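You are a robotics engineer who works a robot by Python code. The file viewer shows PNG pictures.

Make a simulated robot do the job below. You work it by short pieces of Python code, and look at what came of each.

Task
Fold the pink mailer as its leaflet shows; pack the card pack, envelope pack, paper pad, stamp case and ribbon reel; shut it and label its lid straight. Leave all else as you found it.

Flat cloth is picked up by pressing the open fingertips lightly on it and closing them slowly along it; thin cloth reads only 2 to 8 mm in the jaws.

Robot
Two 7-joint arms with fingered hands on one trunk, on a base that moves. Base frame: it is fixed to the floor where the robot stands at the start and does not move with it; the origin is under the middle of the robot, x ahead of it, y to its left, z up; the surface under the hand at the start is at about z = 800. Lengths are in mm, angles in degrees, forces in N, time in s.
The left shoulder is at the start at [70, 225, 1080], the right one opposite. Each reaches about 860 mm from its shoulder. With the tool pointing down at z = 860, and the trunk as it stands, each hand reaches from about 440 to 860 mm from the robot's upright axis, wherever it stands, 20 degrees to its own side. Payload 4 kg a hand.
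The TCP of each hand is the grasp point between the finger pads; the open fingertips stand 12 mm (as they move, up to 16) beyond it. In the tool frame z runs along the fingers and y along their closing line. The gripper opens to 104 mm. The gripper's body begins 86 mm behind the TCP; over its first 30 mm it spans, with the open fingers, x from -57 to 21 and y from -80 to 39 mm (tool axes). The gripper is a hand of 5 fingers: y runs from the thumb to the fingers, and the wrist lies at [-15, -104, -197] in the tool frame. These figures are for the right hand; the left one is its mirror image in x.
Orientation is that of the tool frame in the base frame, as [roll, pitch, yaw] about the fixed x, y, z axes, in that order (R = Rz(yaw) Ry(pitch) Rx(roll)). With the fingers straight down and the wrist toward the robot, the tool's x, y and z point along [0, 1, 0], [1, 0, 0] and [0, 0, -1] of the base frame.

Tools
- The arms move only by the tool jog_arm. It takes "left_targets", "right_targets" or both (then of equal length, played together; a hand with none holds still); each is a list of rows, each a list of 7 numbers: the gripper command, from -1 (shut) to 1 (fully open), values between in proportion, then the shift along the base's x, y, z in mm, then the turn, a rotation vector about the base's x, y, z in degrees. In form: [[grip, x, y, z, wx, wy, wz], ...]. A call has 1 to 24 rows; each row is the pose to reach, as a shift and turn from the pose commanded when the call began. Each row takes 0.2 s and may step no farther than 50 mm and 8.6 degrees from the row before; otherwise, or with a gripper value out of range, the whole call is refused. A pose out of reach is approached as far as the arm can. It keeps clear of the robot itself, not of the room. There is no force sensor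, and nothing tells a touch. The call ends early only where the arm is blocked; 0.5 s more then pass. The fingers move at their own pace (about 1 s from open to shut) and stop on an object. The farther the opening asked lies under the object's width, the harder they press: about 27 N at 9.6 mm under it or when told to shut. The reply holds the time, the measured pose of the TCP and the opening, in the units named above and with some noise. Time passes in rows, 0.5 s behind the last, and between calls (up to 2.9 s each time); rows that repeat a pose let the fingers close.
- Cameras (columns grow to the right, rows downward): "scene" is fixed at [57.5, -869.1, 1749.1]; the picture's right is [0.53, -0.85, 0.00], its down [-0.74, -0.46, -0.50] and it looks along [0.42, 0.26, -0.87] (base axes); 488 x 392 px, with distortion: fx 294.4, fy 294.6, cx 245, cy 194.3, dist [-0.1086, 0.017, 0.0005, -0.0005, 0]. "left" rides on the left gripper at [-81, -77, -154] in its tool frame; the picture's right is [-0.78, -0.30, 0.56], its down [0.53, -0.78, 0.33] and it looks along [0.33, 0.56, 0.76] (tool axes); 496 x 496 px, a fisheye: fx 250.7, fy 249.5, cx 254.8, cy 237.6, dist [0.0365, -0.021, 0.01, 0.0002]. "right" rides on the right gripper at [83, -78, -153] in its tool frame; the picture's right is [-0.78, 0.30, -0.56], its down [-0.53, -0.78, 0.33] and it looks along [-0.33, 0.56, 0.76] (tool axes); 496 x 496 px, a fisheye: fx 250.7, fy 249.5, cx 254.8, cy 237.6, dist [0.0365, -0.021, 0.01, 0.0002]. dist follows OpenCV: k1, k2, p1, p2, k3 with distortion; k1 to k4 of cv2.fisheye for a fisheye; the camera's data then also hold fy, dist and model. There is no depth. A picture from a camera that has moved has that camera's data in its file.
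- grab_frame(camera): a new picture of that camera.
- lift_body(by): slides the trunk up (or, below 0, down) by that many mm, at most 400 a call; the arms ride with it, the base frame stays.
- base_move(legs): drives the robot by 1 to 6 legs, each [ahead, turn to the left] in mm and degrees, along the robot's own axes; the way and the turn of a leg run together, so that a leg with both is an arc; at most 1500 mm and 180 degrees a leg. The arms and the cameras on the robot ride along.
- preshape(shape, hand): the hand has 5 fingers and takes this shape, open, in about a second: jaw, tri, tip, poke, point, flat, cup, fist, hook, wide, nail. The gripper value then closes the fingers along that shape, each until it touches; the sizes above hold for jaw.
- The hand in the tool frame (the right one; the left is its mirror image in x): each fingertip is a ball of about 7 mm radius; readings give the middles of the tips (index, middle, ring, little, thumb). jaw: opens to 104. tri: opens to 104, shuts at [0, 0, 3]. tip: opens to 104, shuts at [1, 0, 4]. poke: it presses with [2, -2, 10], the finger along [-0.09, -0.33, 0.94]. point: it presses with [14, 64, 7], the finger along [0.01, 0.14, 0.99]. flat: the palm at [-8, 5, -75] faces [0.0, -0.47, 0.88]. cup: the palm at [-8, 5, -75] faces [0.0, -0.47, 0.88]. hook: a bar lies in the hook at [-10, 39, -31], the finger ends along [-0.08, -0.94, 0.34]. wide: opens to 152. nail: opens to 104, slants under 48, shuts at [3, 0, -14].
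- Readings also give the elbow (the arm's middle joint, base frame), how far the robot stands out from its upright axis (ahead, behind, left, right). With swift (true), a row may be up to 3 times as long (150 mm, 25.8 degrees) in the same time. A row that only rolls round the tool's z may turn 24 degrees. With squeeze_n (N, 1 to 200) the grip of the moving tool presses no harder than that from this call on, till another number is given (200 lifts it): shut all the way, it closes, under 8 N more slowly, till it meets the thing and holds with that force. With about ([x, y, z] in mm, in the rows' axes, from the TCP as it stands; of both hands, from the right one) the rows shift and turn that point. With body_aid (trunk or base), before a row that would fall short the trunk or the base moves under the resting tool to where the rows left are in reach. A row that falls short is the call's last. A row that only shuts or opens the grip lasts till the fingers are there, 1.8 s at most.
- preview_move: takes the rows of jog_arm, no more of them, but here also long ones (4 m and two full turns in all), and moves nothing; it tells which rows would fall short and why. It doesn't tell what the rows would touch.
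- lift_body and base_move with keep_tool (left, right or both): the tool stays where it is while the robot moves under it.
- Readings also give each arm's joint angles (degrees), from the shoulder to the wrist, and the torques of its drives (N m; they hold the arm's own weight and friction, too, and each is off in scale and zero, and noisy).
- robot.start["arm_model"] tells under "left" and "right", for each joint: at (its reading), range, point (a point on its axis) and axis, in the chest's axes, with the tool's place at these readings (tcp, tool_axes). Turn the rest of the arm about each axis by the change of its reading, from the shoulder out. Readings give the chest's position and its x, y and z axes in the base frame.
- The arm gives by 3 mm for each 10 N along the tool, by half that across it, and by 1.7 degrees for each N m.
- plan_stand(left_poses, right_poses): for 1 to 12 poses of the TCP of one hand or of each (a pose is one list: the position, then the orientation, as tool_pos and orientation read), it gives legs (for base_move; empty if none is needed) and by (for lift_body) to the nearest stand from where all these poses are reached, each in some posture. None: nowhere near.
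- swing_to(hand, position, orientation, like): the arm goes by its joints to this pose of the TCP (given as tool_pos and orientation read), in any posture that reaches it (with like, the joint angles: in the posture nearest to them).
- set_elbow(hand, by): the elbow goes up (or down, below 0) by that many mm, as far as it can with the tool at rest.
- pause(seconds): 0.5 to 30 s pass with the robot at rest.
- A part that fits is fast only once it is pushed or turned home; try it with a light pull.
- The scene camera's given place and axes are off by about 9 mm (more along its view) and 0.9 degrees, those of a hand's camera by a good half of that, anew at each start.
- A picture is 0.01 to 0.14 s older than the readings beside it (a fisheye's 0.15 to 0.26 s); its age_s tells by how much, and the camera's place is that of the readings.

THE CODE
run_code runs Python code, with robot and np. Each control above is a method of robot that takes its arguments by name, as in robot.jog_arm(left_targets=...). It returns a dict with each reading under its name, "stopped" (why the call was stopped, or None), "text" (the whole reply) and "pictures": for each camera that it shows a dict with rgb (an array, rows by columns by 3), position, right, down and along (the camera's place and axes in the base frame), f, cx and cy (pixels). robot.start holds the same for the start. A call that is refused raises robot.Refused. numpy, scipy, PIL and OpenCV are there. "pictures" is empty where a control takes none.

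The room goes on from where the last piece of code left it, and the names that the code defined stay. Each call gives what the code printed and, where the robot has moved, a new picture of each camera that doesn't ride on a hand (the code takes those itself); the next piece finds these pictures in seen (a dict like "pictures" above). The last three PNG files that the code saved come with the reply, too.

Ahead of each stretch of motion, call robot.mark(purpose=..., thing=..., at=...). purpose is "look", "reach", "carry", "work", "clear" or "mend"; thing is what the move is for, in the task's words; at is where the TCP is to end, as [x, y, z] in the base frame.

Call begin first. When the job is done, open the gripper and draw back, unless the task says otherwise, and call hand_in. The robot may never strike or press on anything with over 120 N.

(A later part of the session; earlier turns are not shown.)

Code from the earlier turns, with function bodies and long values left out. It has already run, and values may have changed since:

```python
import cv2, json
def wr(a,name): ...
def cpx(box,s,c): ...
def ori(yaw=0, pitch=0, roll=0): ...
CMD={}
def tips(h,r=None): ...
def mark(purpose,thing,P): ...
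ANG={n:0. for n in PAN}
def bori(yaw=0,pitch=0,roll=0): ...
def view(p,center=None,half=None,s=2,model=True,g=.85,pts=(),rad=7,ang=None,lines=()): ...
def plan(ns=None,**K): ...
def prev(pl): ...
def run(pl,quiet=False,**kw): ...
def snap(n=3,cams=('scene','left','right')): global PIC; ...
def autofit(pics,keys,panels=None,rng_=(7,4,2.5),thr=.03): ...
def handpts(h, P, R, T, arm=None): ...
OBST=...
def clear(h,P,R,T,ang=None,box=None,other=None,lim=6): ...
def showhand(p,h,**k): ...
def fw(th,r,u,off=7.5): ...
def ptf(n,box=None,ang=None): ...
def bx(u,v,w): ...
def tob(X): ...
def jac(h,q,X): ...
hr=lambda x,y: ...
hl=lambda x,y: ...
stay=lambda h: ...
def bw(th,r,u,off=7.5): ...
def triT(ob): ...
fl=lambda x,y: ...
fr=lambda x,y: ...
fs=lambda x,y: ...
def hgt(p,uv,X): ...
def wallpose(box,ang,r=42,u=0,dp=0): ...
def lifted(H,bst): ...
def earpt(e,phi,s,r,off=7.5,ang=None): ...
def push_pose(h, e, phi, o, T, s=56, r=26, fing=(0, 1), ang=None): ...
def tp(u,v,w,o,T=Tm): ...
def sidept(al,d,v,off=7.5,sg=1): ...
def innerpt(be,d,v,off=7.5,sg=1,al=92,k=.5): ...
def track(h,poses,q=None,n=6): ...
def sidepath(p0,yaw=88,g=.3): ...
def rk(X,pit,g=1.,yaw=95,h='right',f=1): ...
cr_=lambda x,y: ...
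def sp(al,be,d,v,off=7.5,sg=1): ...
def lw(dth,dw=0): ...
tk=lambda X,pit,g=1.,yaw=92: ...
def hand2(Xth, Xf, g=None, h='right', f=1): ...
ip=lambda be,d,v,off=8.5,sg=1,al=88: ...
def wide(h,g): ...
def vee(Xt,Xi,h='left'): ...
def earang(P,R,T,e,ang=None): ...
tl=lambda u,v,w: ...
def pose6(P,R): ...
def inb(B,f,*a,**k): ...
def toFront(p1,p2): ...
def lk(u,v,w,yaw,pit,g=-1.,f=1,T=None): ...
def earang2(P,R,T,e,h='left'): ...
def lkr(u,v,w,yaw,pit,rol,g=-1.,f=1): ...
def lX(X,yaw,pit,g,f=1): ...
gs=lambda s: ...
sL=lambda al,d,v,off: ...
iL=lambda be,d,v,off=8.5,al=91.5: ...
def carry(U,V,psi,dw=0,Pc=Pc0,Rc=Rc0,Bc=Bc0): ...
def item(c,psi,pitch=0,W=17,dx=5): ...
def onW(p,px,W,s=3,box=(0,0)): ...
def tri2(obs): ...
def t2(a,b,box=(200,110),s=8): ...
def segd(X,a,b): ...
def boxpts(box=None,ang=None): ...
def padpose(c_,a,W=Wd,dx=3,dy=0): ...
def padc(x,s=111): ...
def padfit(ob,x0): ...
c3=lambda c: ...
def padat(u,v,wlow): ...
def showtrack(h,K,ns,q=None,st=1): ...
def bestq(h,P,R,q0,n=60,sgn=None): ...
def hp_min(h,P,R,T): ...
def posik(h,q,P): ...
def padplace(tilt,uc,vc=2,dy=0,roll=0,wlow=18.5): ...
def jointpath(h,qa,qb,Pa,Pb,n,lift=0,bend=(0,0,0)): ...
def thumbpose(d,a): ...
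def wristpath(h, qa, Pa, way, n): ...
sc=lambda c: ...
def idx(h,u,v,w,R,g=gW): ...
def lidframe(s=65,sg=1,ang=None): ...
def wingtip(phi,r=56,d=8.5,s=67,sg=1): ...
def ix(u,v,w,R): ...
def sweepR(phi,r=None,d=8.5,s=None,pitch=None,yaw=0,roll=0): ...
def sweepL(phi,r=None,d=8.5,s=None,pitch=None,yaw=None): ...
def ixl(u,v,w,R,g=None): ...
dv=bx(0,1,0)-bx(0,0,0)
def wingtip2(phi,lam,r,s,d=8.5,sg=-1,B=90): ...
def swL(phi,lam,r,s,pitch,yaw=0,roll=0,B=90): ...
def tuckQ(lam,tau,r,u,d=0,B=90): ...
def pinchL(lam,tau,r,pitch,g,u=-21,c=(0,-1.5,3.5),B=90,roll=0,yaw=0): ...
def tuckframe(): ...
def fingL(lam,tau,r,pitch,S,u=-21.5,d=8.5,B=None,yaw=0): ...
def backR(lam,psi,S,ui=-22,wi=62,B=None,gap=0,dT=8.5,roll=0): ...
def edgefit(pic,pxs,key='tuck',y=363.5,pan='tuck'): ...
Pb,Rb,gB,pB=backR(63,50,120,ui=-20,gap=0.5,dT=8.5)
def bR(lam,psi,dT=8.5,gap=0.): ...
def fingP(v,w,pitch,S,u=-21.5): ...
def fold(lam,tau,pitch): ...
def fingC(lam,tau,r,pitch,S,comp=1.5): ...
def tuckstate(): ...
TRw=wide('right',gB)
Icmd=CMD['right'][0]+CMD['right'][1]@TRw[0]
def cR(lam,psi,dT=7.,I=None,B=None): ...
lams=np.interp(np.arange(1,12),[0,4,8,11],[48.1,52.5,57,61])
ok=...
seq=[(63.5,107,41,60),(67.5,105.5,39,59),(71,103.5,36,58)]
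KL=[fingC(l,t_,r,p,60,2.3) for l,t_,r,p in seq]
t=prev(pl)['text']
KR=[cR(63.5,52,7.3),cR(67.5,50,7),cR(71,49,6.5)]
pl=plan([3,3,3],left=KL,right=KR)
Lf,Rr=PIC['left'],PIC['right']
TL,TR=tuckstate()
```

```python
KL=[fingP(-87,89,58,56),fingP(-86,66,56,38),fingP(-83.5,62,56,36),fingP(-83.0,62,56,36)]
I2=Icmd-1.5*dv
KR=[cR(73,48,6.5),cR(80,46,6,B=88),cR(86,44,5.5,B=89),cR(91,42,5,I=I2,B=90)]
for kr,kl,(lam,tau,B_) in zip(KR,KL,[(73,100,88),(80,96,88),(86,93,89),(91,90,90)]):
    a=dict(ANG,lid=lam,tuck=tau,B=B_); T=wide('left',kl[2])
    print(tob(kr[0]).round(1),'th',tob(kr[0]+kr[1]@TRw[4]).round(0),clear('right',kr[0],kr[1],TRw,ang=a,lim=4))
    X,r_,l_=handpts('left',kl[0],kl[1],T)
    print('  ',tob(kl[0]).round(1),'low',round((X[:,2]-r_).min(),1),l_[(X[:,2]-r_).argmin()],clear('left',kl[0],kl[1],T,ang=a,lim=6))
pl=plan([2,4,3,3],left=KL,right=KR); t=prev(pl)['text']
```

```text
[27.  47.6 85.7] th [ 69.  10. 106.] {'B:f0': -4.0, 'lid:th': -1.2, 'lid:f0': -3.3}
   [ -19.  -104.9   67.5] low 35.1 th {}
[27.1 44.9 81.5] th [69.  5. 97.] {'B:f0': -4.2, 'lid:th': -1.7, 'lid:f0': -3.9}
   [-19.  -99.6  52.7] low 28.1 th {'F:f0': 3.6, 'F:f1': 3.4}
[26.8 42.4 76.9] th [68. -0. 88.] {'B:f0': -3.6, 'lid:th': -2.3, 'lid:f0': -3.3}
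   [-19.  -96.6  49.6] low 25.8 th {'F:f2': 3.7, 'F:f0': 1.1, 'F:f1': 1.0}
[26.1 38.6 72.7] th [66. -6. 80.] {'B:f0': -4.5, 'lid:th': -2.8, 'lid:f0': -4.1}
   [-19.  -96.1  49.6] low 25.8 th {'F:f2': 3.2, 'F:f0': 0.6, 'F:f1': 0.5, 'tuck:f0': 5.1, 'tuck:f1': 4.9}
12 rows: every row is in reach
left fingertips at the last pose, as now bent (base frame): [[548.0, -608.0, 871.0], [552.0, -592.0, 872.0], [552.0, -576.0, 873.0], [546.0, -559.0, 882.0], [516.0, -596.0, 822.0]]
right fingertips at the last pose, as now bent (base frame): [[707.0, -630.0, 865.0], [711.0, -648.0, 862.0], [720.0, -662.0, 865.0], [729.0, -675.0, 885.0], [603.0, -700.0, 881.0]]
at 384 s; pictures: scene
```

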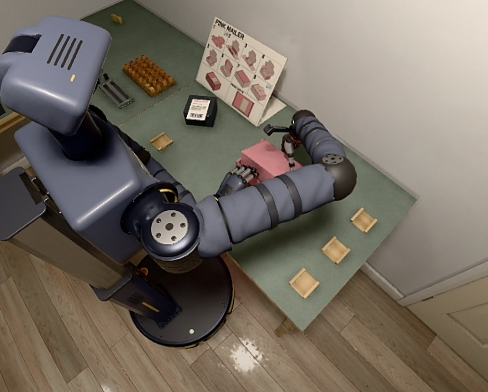

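```python
KL=[fingP(-89,89,58,56),fingP(-88,66,56,38),fingP(-84,62,56,36),fingP(-83.0,62,56,36)]
pl=plan([2,4,3,3],left=KL,right=KR)
mark('work','press the lid shut',KR[-1][0])
run(pl)
snap(2,('left','right')); Lf,Rr=PIC['left'],PIC['right']
ANG.update(lid=89,tuck=91,B=89)
TL,TR=tuckstate()
wr(view(Lf,s=2,model=False),'l.png'); wr(view(Rr,s=2,model=False),'r.png');wr(view(Rr,s=2,model=True,pts=list(TL)+list(TR)),'r2.png')
```

```text
left P [440.5 217.   49.6] err [ 1.4 -1.9  0. ] [ 0.5 -0.1 -0.2] gap 21.9 q [ 18.   6. -89.  87. -76. -89.  99.] tq [4.65, -4.83, 1.76, 6.89, -0.97, -0.04, -0.39] elb [135. -39. 136.]
right P [476.2 357.5  75.1] err [1.  1.3 2.4] [-0.1 -0.4 -0.1] gap 97.0 q [  91.   32. -122.   90.   79.  -32.   22.] tq [14.73, -0.58, 4.89, 0.97, 0.15, 0.45, 0.05] elb [754. 162. 447.]
L tips box [[-12.1, -84.3, 62.1], [-28.9, -84.9, 62.9], [-44.7, -87.5, 64.5], [-61.3, -95.7, 73.7], [-18.7, -105.6, 33.2]]
R tips box [[-20.3, 83.8, 65.1], [64.6, -4.2, 83.2]]
hinge [  0.  -69.1  81. ] tip [ -0.  -70.3  11. ]
in tuck frame [[19.2, -14.8], [18.5, -15.5], [16.9, -18.1], [7.8, -26.4], [48.5, -35.7]]
left box (0, 0, 496, 496) s 2
right box (0, 0, 496, 496) s 2
right box (0, 0, 496, 496) s 2
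at 387 s; pictures: scene, l.png, r.png, r2.png
```

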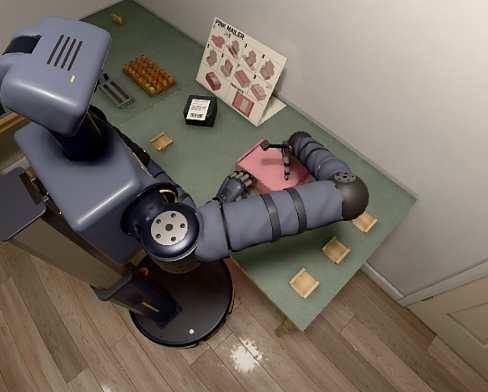

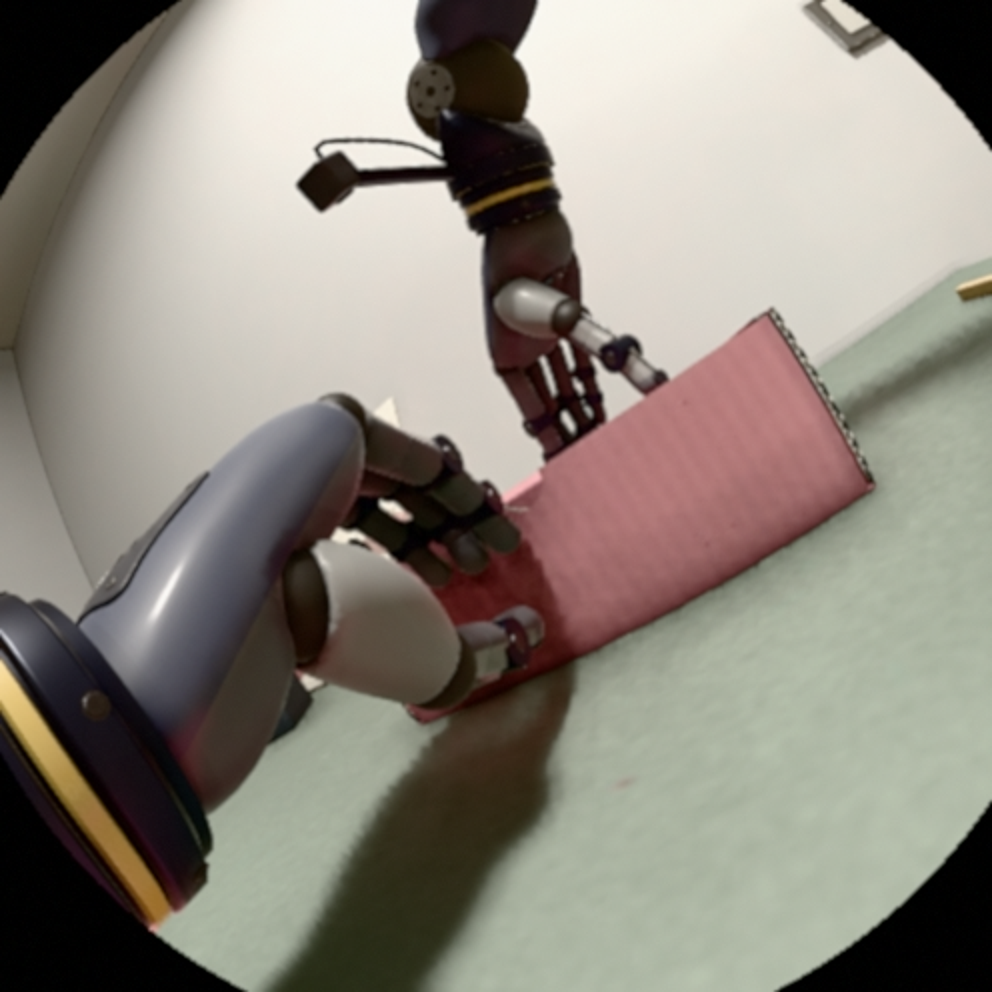

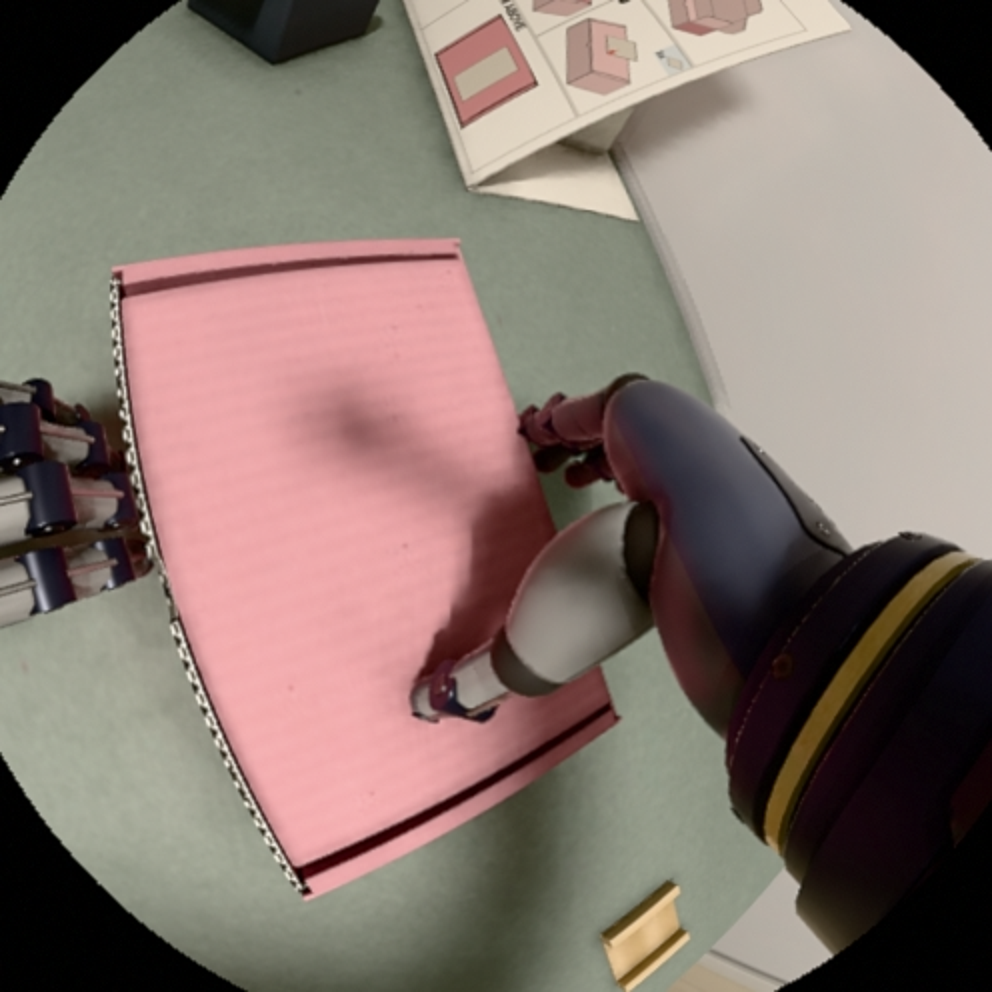

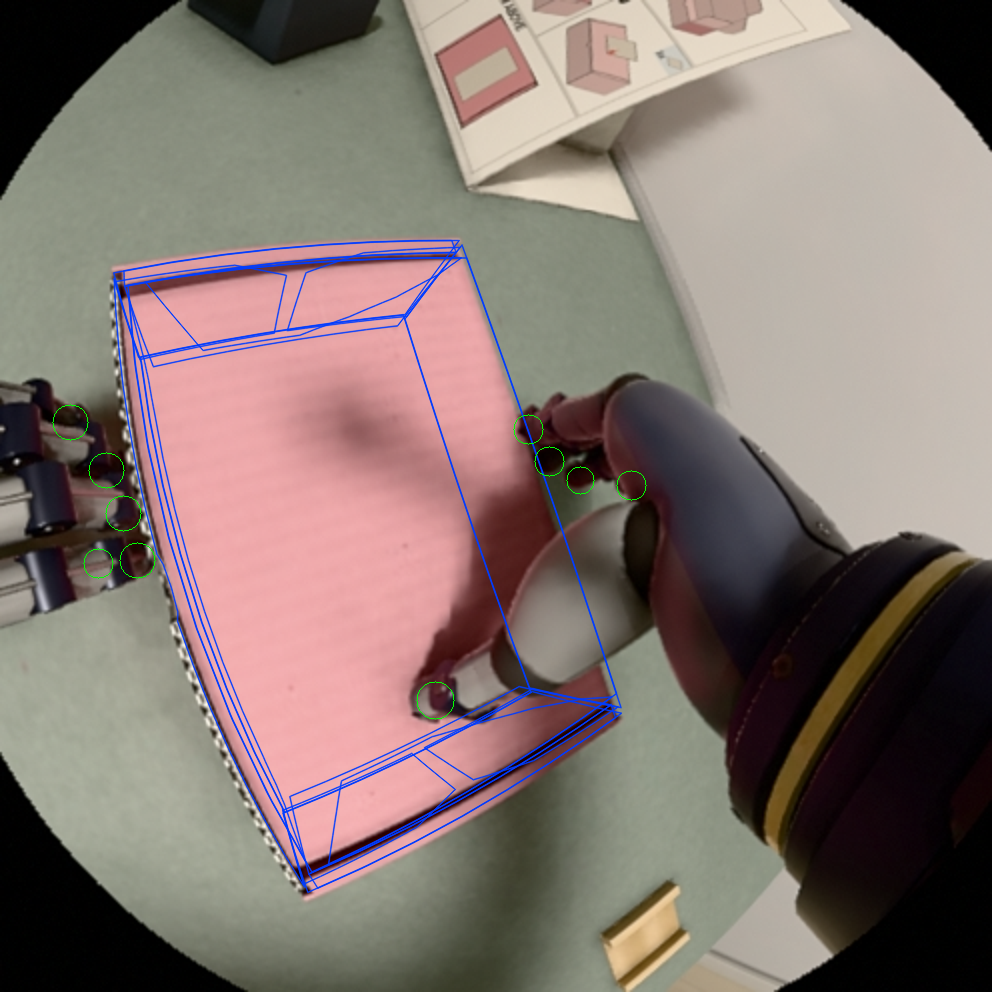

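```python
snap(4,('scene','right')); Sc,Rr=PIC['scene'],PIC['right']
LC=np.array([(42,231,74),(102,280,74),(30,369,74),(-30,320,74.)])
wr(view(Sc,center=LC.mean(0),half=32,s=14,model=False,lines=[list(LC)+[LC[0]]]),'s.png')
wr(view(Rr,center=(250,35),half=50,s=9,model=False),'r.png')
print(OBST)
for yaw in (15,25,39):
    for pitch in (60,66):
        R=ori(yaw,pitch); P=np.array([63,267,78.])
        X,r_,l_=handpts('left',P,R,wide('left',gs(50)))
        print(yaw,pitch,'low',round((X[:,2]-r_).min(),1),l_[(X[:,2]-r_).argmin()])
        showtrack('left',[(np.array([300,170,110.]),ori(yaw/2,58),0),(P,R,0)],[8,8],st=8)
```

```text
scene box (165, 76, 229, 140) s 14
right box (200, -15, 300, 85) s 9
{'disp': ([-30, 255, 0], [100, 450, 76]), 'stand': ([-22, 72, 0], [55, 152, 12]), 'leaf': ([-200, 455, 0], [240, 650, 270]), 'r1': ([765, 65, 0], [840, 135, 11]), 'r2': ([770, 225, 0], [845, 300, 11]), 'table': ([-900, 0, -70], [903, 660, 0]), 'r3': ([762, 382, 0], [840, 456, 13]), 'disp2': ([-75, 310, 0], [0, 420, 76])}
15 60 low 40.4 wrist
0 [428. 214.  55.] [ 18.   8. -88.  90. -75. -89.  97.] 0.0 [125. -42. 136.]
8 [274. 174. 109.] [ 15.  34. -89. 118. -80. -95.  95.] 0.1 [-14. -72. 174.]
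15 [ 63. 267.  78.] [ 21.  57. -81. 107. -68. -84. 124.] 0.1 [-114.  -75.  268.]
15 66 low 17.1 wrist
0 [428. 214.  55.] [ 18.   8. -88.  90. -75. -89.  97.] 0.0 [125. -42. 136.]
8 [274. 174. 109.] [ 15.  34. -89. 117. -80. -95.  95.] 0.1 [-14. -72. 174.]
15 [ 63. 267.  78.] [ 20.  55. -82. 102. -74. -88. 127.] 0.1 [-105.  -73.  256.]
25 60 low 40.4 wrist
0 [428. 214.  55.] [ 18.   8. -88.  90. -75. -90.  97.] 0.0 [127. -42. 135.]
8 [274. 174. 109.] [  13.   30.  -87.  116.  -80. -100.   93.] 0.1 [  6. -75. 161.]
15 [ 63. 267.  78.] [ 18.  51. -76. 107. -65. -91. 117.] 0.1 [-92. -74. 240.]
25 66 low 17.1 wrist
0 [428. 214.  55.] [ 18.   8. -88.  90. -75. -90.  97.] 0.0 [127. -42. 135.]
8 [274. 174. 109.] [  13.   30.  -87.  115.  -80. -100.   93.] 0.1 [  7. -75. 161.]
15 [ 63. 267.  78.] [ 18.  49. -77. 102. -71. -94. 119.] 0.1 [-83. -71. 231.]
39 60 low 40.4 wrist
0 [428. 214.  55.] [ 17.   7. -88.  90. -75. -90.  97.] 0.0 [129. -43. 135.]
8 [274. 174. 109.] [  12.   24.  -85.  112.  -81. -105.   89.] 0.1 [ 36. -78. 147.]
15 [ 63. 267.  78.] [  15.   42.  -69.  103.  -63. -101.  108.] 0.1 [-52. -69. 202.]
39 66 low 17.1 wrist
0 [428. 214.  55.] [ 17.   7. -88.  90. -75. -90.  97.] 0.0 [129. -43. 135.]
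8 [274. 174. 109.] [  12.   24.  -85.  112.  -81. -105.   90.] 0.1 [ 36. -78. 147.]
15 [ 63. 267.  78.] [  16.   40.  -70.   98.  -69. -103.  110.] 0.1 [-45. -67. 197.]
at 387 s; pictures: s.png, r.png
```

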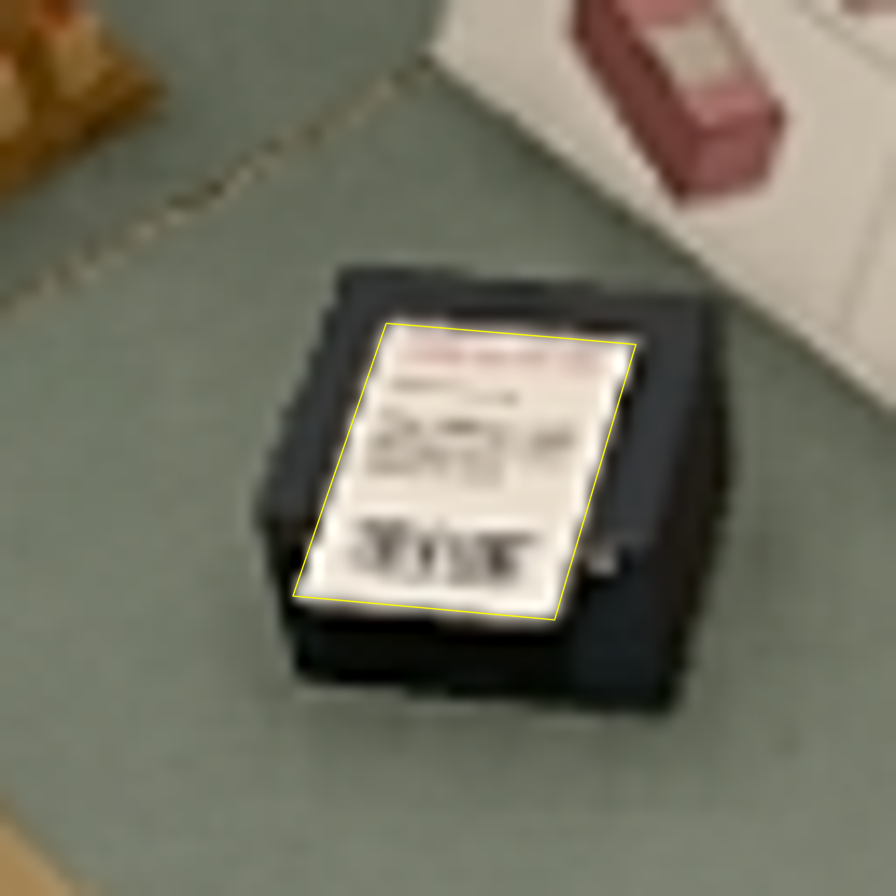

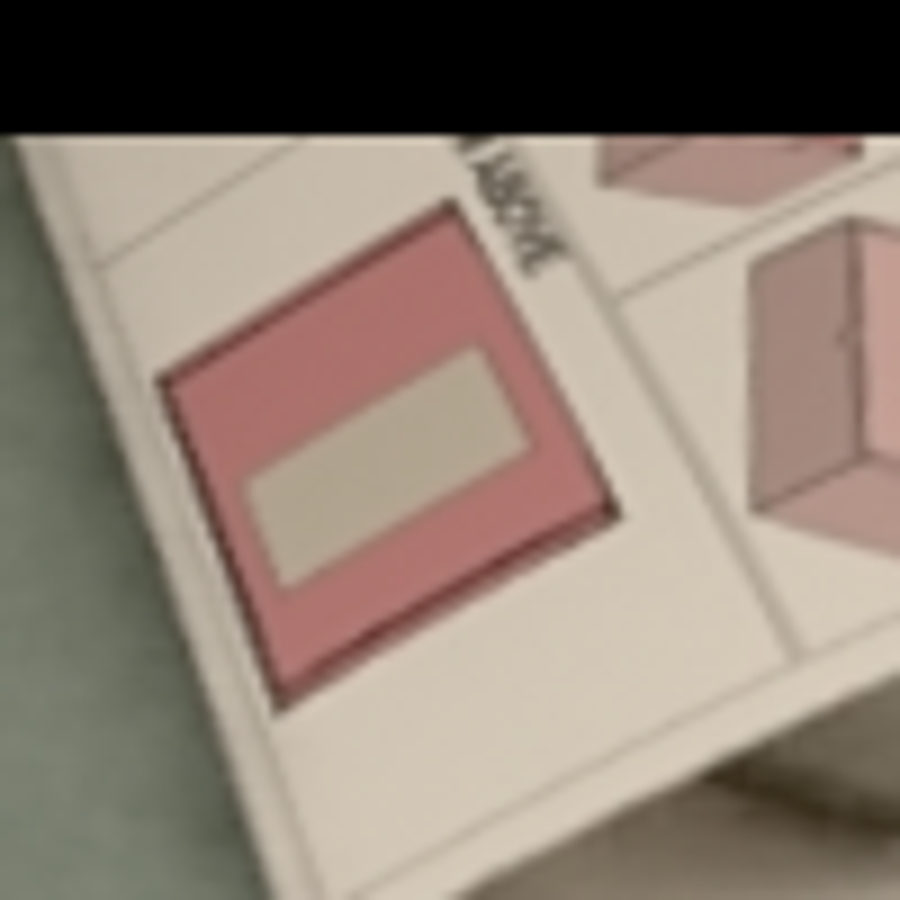

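```python
def undist(p,px):
    return cv2.fisheye.undistortPoints(np.array(px,float).reshape(-1,1,2),np.array([[250.7,0,254.8],[0,249.5,237.6],[0,0,1]]),np.array([0.0365,-0.021,0.01,0.0002])).reshape(-1,2)
bb=(200,-15)
src=undist(Rr,[cpx(bb,9,c) for c in [(452,197),(623,517),(277,717),(154,380)]])
lab=undist(Rr,[cpx(bb,9,c) for c in [(478,343),(533,448),(283,593),(243,487)]])
Hh=cv2.getPerspectiveTransform(src.astype(np.float32),np.array([(-117,75.5),(117,75.5),(117,-75.5),(-117,-75.5)],np.float32))
q=cv2.perspectiveTransform(lab.reshape(-1,1,2),Hh).reshape(-1,2); print(q.round(1),q.mean(0))
# overview of the whole leaflet in the scene camera
wr(view(Sc,center=(238,70),half=62,s=8,model=False),'s.png')
```

```text
[[-16.9  56.4]
 [ 57.9  57. ]
 [ 56.7 -56. ]
 [-15.3 -55.7]] [20.6  0.4]
scene box (176, 8, 300, 132) s 8
at 387 s; pictures: s.png
```

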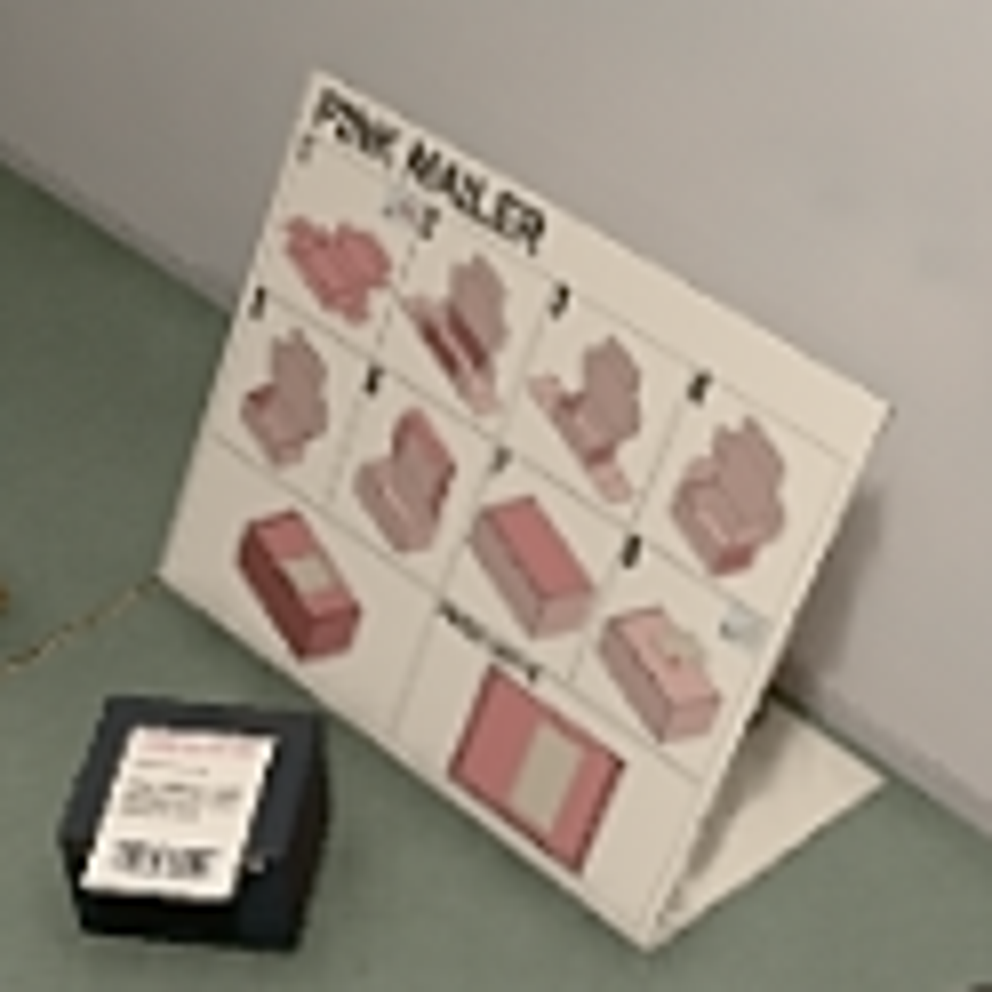

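```python
PR0,RR0,_=stay('right'); PL0,RL0,_=stay('left')
ea=np.array([-0.629,0.777,0]); PIN=np.array([63,267,78.])
KL=[(PL0-28*dv+[-8,0,10],bori(0,56),gs(40)),(np.array([290,172,98.]),ori(16,58),gs(50)),(PIN-75*ea+[0,0,6],ori(34,62),gs(50))]
KR=[(PR0+9*dv+[0,0,22],RR0,gB),(bx(30,52,140),bori(45,-10),gs(70)),(bx(30,52,142),bori(45,-10),gs(22))]
ANG.update(lid=90.5,tuck=90,B=90)
pl=plan([3,6,7],left=KL,right=KR); ok=True
for i,(kl,kr) in enumerate(zip(pl['left'],pl['right'])):
    c=clear('left',kl[0],kl[1],wide('left',kl[2]),lim=15); c2=clear('right',kr[0],kr[1],wide('right',kr[2]),lim=6)
    if c or c2: print(i,c,c2)
t=prev(pl)['text']
```

```text
0 {'F:f2': 11.1, 'F:f0': 8.5, 'F:f1': 8.4, 'lid:f0': 14.9, 'lid:f1': 14.8, 'tuck:f0': 12.9, 'tuck:f1': 12.7} {'B:f0': -1.1, 'lid:th': 2.4, 'lid:f0': -0.8}
1 {} {'B:f0': 3.1, 'lid:f0': 3.1}
16 rows: every row is in reach
left fingertips at the last pose, as now bent (base frame): [[619.0, -280.0, 897.0], [614.0, -264.0, 897.0], [605.0, -250.0, 899.0], [591.0, -238.0, 907.0], [600.0, -280.0, 866.0]]
right fingertips at the last pose, as now bent (base frame): [[717.0, -634.0, 932.0], [722.0, -652.0, 930.0], [732.0, -665.0, 933.0], [742.0, -677.0, 953.0], [618.0, -706.0, 952.0]]
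at 387 s; pictures: scene
```

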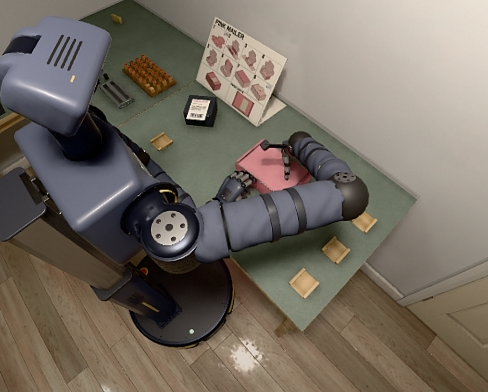

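```python
KL=[(PL0-16*dv+[-3,0,4],bori(0,56),gs(38))]+KL[1:]
KR=[(PR0+12*dv+[0,0,12],RR0,gB),(bx(30,54,140),bori(45,-10),gs(80)),(bx(30,52,142),bori(45,-10),gs(22))]
pl=plan([2,7,7],left=KL,right=KR); ok=True
for i,(kl,kr) in enumerate(zip(pl['left'],pl['right'])):
    c=clear('left',kl[0],kl[1],wide('left',kl[2]),lim=10); c2=clear('right',kr[0],kr[1],wide('right',kr[2]),lim=6)
    if c or c2: print(i,c,c2)
    if i>0: ok&=all(v>2 for v in list(c.values())+list(c2.values()))
if ok:
    mark('reach','label',KL[-1][0]); run(pl)
    snap(3); Lf,Rr,Sc=PIC['left'],PIC['right'],PIC['scene']
    wr(view(Lf,s=2,model=False,lines=[list(LC)+[LC[0]]],pts=tips('left')),'l.png'); wr(view(Rr,s=2,model=False),'r.png')
```

```text
0 {'F:f0': 7.8, 'F:f1': 7.7} {'B:f0': 2.5, 'lid:th': 1.7, 'lid:f0': 2.5}
left P [112.3 207.   85.6] err [ 2.2 -1.7  1.6] [ 0.1 -0.3 -0.3] gap 33.1 q [  2.  38. -64. 109. -79. -99. 104.] tq [2.99, 3.22, 1.81, 7.45, -1.33, -0.16, -0.4] elb [ -34. -129.  181.]
right P [478.5 371.6 142.7] err [0.3 1.8 0.7] [0.3 0.3 0. ] gap 7.8 q [  97.   33. -117.   90.   92.  -40.    9.] tq [16.51, -0.2, 6.7, -0.81, -0.05, 0.49, -0.03] elb [763. 158. 477.]
left box (0, 0, 496, 496) s 2
right box (0, 0, 496, 496) s 2
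at 391 s; pictures: scene, l.png, r.png
```

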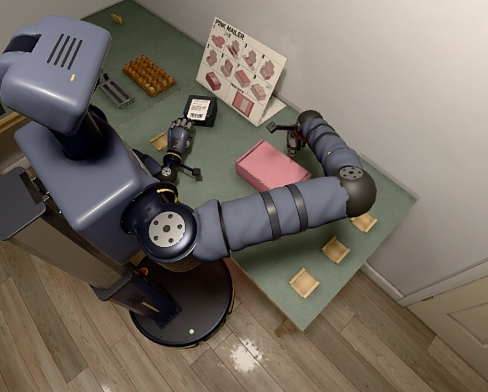

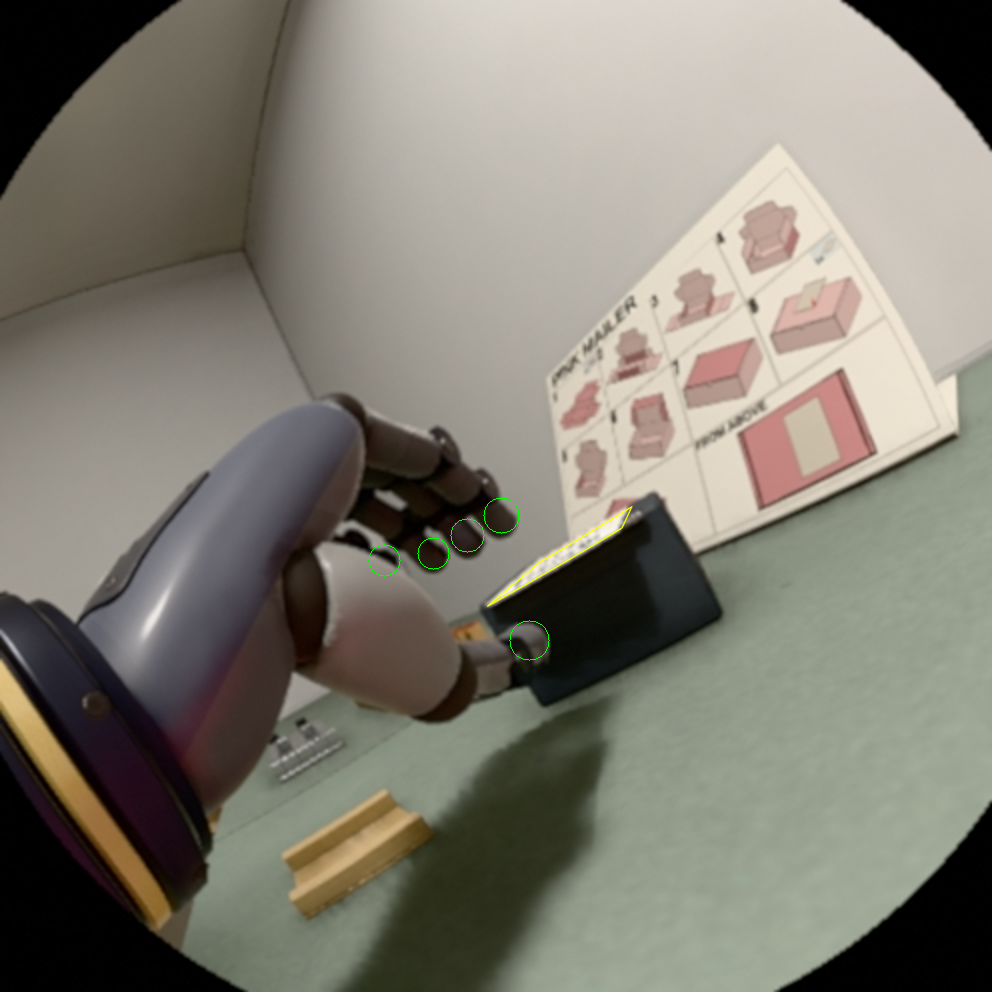

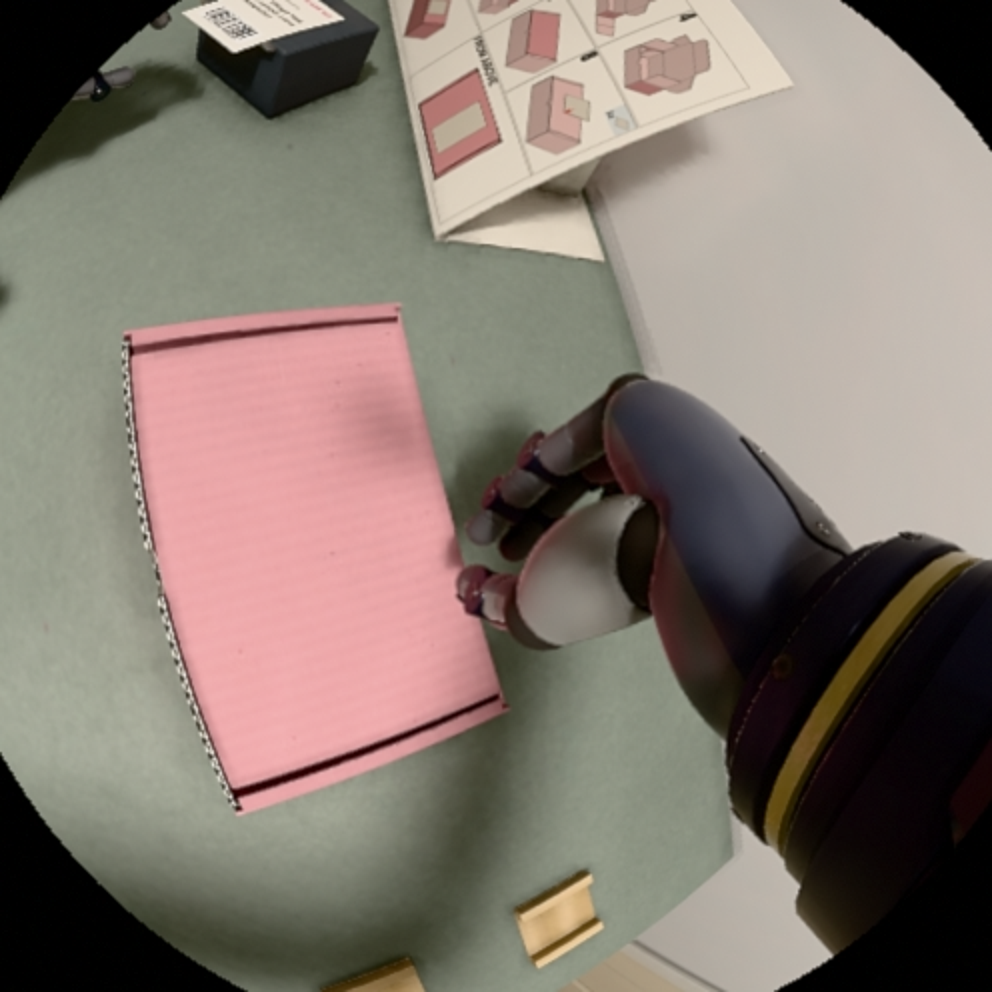

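```python
snap(5,('left','right')); Lf,Rr=PIC['left'],PIC['right']
wr(view(Lf,center=(300,295),half=70,s=7,model=False,g=.6),'l.png')
wr(view(Rr,center=(140,30),half=60,s=8,model=False,g=.6),'r.png')
wr(view(Lf,center=(400,170),half=80,s=6,model=False),'l2.png')
```

```text
left box (230, 225, 370, 365) s 7
right box (80, -30, 200, 90) s 8
left box (320, 90, 480, 250) s 6
at 391 s; pictures: l.png, r.png, l2.png
```

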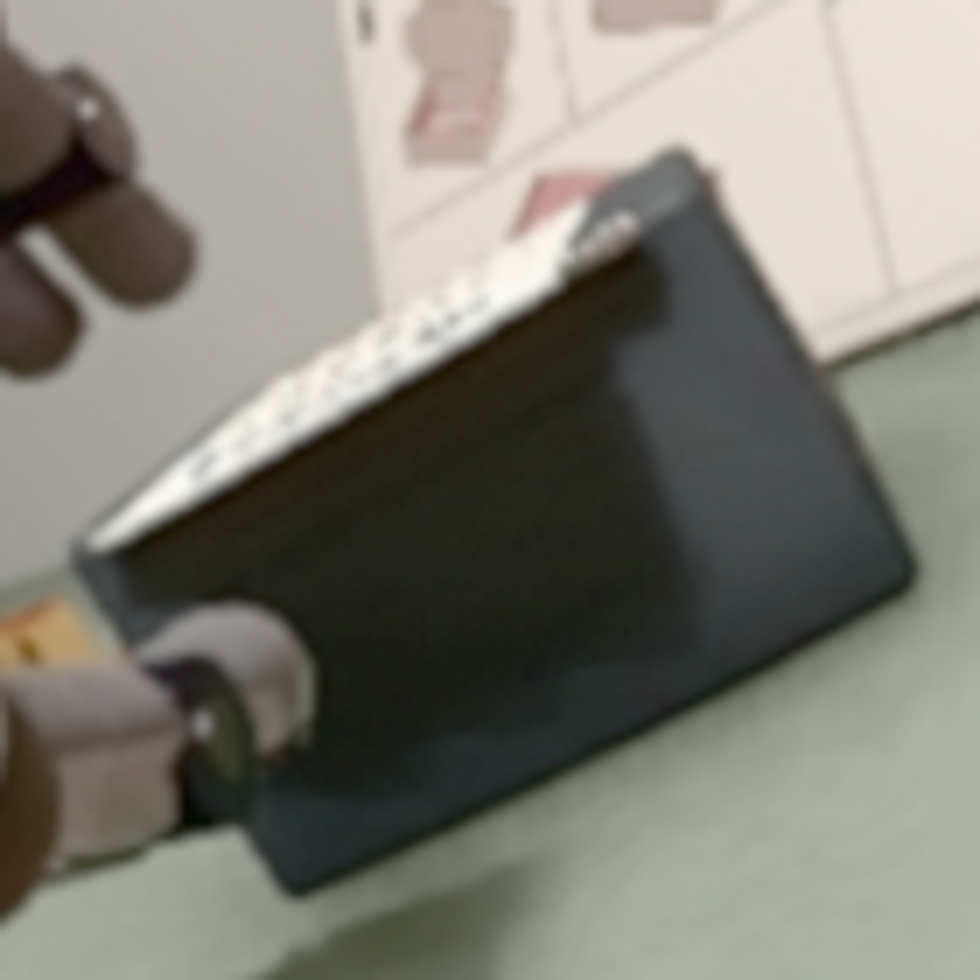

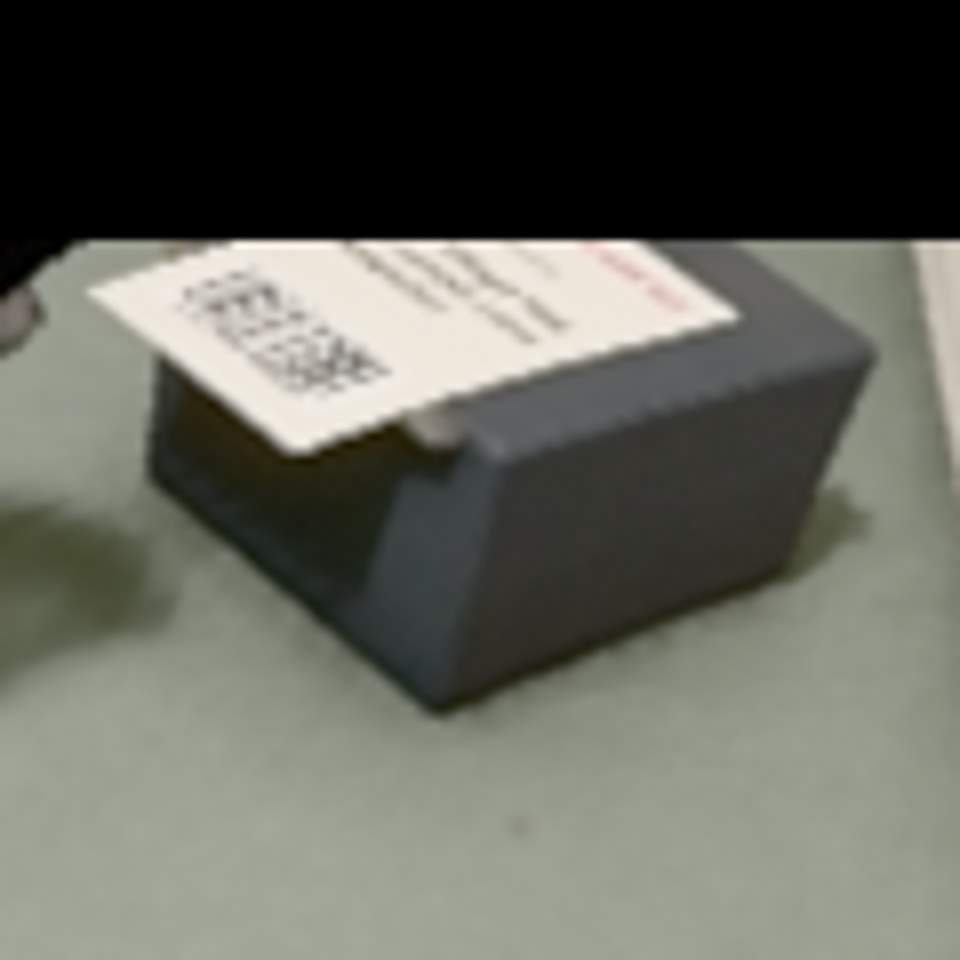

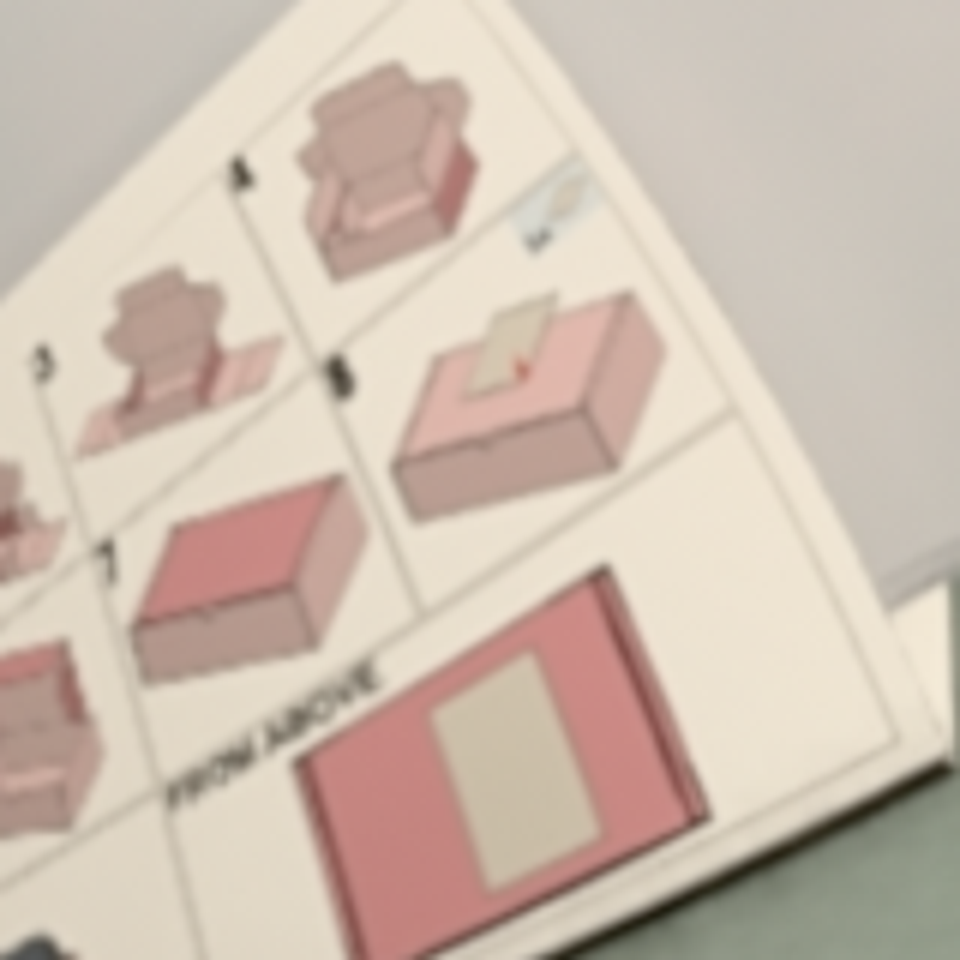

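```python
bl=(230,225); br=(80,-30); bs=(165,76)
pts={'nearL':[(Lf,cpx(bl,7,(85,548))),(Rr,cpx(br,8,(85,291))),(Sc,cpx(bs,14,(296,600)))],
     'nearR':[(Lf,cpx(bl,7,(560,283))),(Rr,cpx(br,8,(296,458))),(Sc,cpx(bs,14,(556,620)))],
     'farR':[(Lf,cpx(bl,7,(587,200))),(Rr,cpx(br,8,(742,318))),(Sc,cpx(bs,14,(634,343)))],
     'dispTopR':[(Lf,cpx(bl,7,(700,190))),(Rr,cpx(br,8,(505,462)))],
     'dispBotR':[(Lf,cpx(bl,7,(920,578))),(Rr,cpx(br,8,(440,718)))],
     'dispBotL':[(Lf,cpx(bl,7,(295,898))),(Rr,cpx(br,8,(148,475)))],
     'bar':[(Lf,cpx(bl,7,(632,228))),(Rr,cpx(br,8,(445,432)))]}
for k,v in pts.items(): print(k,triT(v))
```

```text
nearL (array([ 43.5, 230.2,  73.6]), array([1.8, 1.2, 0.7]))
nearR (array([101.6, 280.1,  72.2]), array([1.4, 1.7, 1. ]))
farR (array([ 28.9, 368.6,  73.7]), array([1.8, 1.6, 0.5]))
dispTopR (array([ 96.4, 319.7,  70.3]), array([1.1, 1.1]))
dispBotR (array([ 95.4, 319.1,   0.2]), array([1.5, 1.5]))
dispBotL (array([  8. , 244.8,   1.6]), array([0.9, 0.9]))
bar (array([ 91. , 307.6,  71.9]), array([0.3, 0.3]))
at 391 s; pictures: none, as the robot has not moved
```

```python
NL=np.array([72.5,255.2,73.]); ea=np.array([-0.635,0.773,0]); ea/=np.linalg.norm(ea); el=np.array([-ea[1],ea[0],0])
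Rk=ori(39.4,66); PIN=NL+12.5*ea+[0,0,2.5]-np.array([1.2,-1.2,0.8])
for S in (50,15):
    T=wide('left',gs(S)); X=PIN+np.array([1.2,-1.2,0.8])+T@Rk.T-NL; print(S,np.c_[X@ea,X@el,X[:,2]].round(1).tolist())
X,r_,l_=handpts('left',PIN,Rk,wide('left',gs(50))); print('low',(X[:,2]-r_).min())
KL=[(PIN-28*ea+[0,0,2],ori(38.5,65),gs(48)),(PIN,Rk,gs(44))]
pl=plan([3,4],left=KL); t=prev(pl)['text']
if 'every row' in t:
    mark('reach','label',PIN); run(pl)
    snap(3,('left','right')); Lf,Rr=PIC['left'],PIC['right']
    X=tips('left')-NL; print(np.c_[X@ea,X@el,X[:,2]].round(1).tolist())
    LC=np.array([(43.5,230.2,73.3),(101.6,280.1,72.7),(28.9,368.6,73.7),(-29.2,318.7,73.7)])
    wr(view(Lf,center=(280,270),half=110,s=4,model=False,g=.7,lines=[list(LC)+[LC[0]]],pts=tips('left')),'l.png')
    wr(view(Rr,center=(120,30),half=60,s=8,model=False,g=.7),'r.png')
```

```text
50 [[25.9, -6.0, 23.5], [26.2, 11.0, 23.4], [22.9, 27.3, 26.0], [9.9, 42.3, 32.1], [4.6, 0.0, -21.7]]
15 [[19.0, -6.0, 7.3], [19.0, 11.0, 7.3], [15.8, 27.0, 9.8], [5.6, 42.0, 16.5], [12.0, 0.0, -6.0]]
low 13.818391091102164
7 rows: every row is in reach
left fingertips at the last pose, as now bent (base frame): [[688.0, -248.0, 895.0], [681.0, -232.0, 895.0], [672.0, -218.0, 896.0], [656.0, -209.0, 904.0], [667.0, -251.0, 850.0]]
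left P [ 63.7 263.8  74.9] err [ 0.3 -2.2  0.2] [-0.1  0.1 -0.1] gap 28.8 q [  8.  36. -60.  97. -75. -97. 108.] tq [5.05, 4.41, 2.81, 6.83, -1.2, -0.13, -0.29] elb [-30. -95. 178.]
right P [478.4 371.5 142.8] err [0.1 1.7 0.8] [0.3 0.3 0. ] gap 6.1 q [  97.   33. -117.   90.   92.  -40.    9.] tq [16.71, 0.34, 6.47, -0.9, -0.11, 0.55, -0.04] elb [763. 158. 477.]
[[25.3, -5.3, 20.4], [25.0, 12.1, 19.8], [22.7, 28.2, 22.6], [11.7, 44.8, 29.2], [5.3, 2.0, -20.1]]
left box (170, 160, 390, 380) s 4
right box (60, -30, 180, 90) s 8
at 393 s; pictures: scene, l.png, r.png
```

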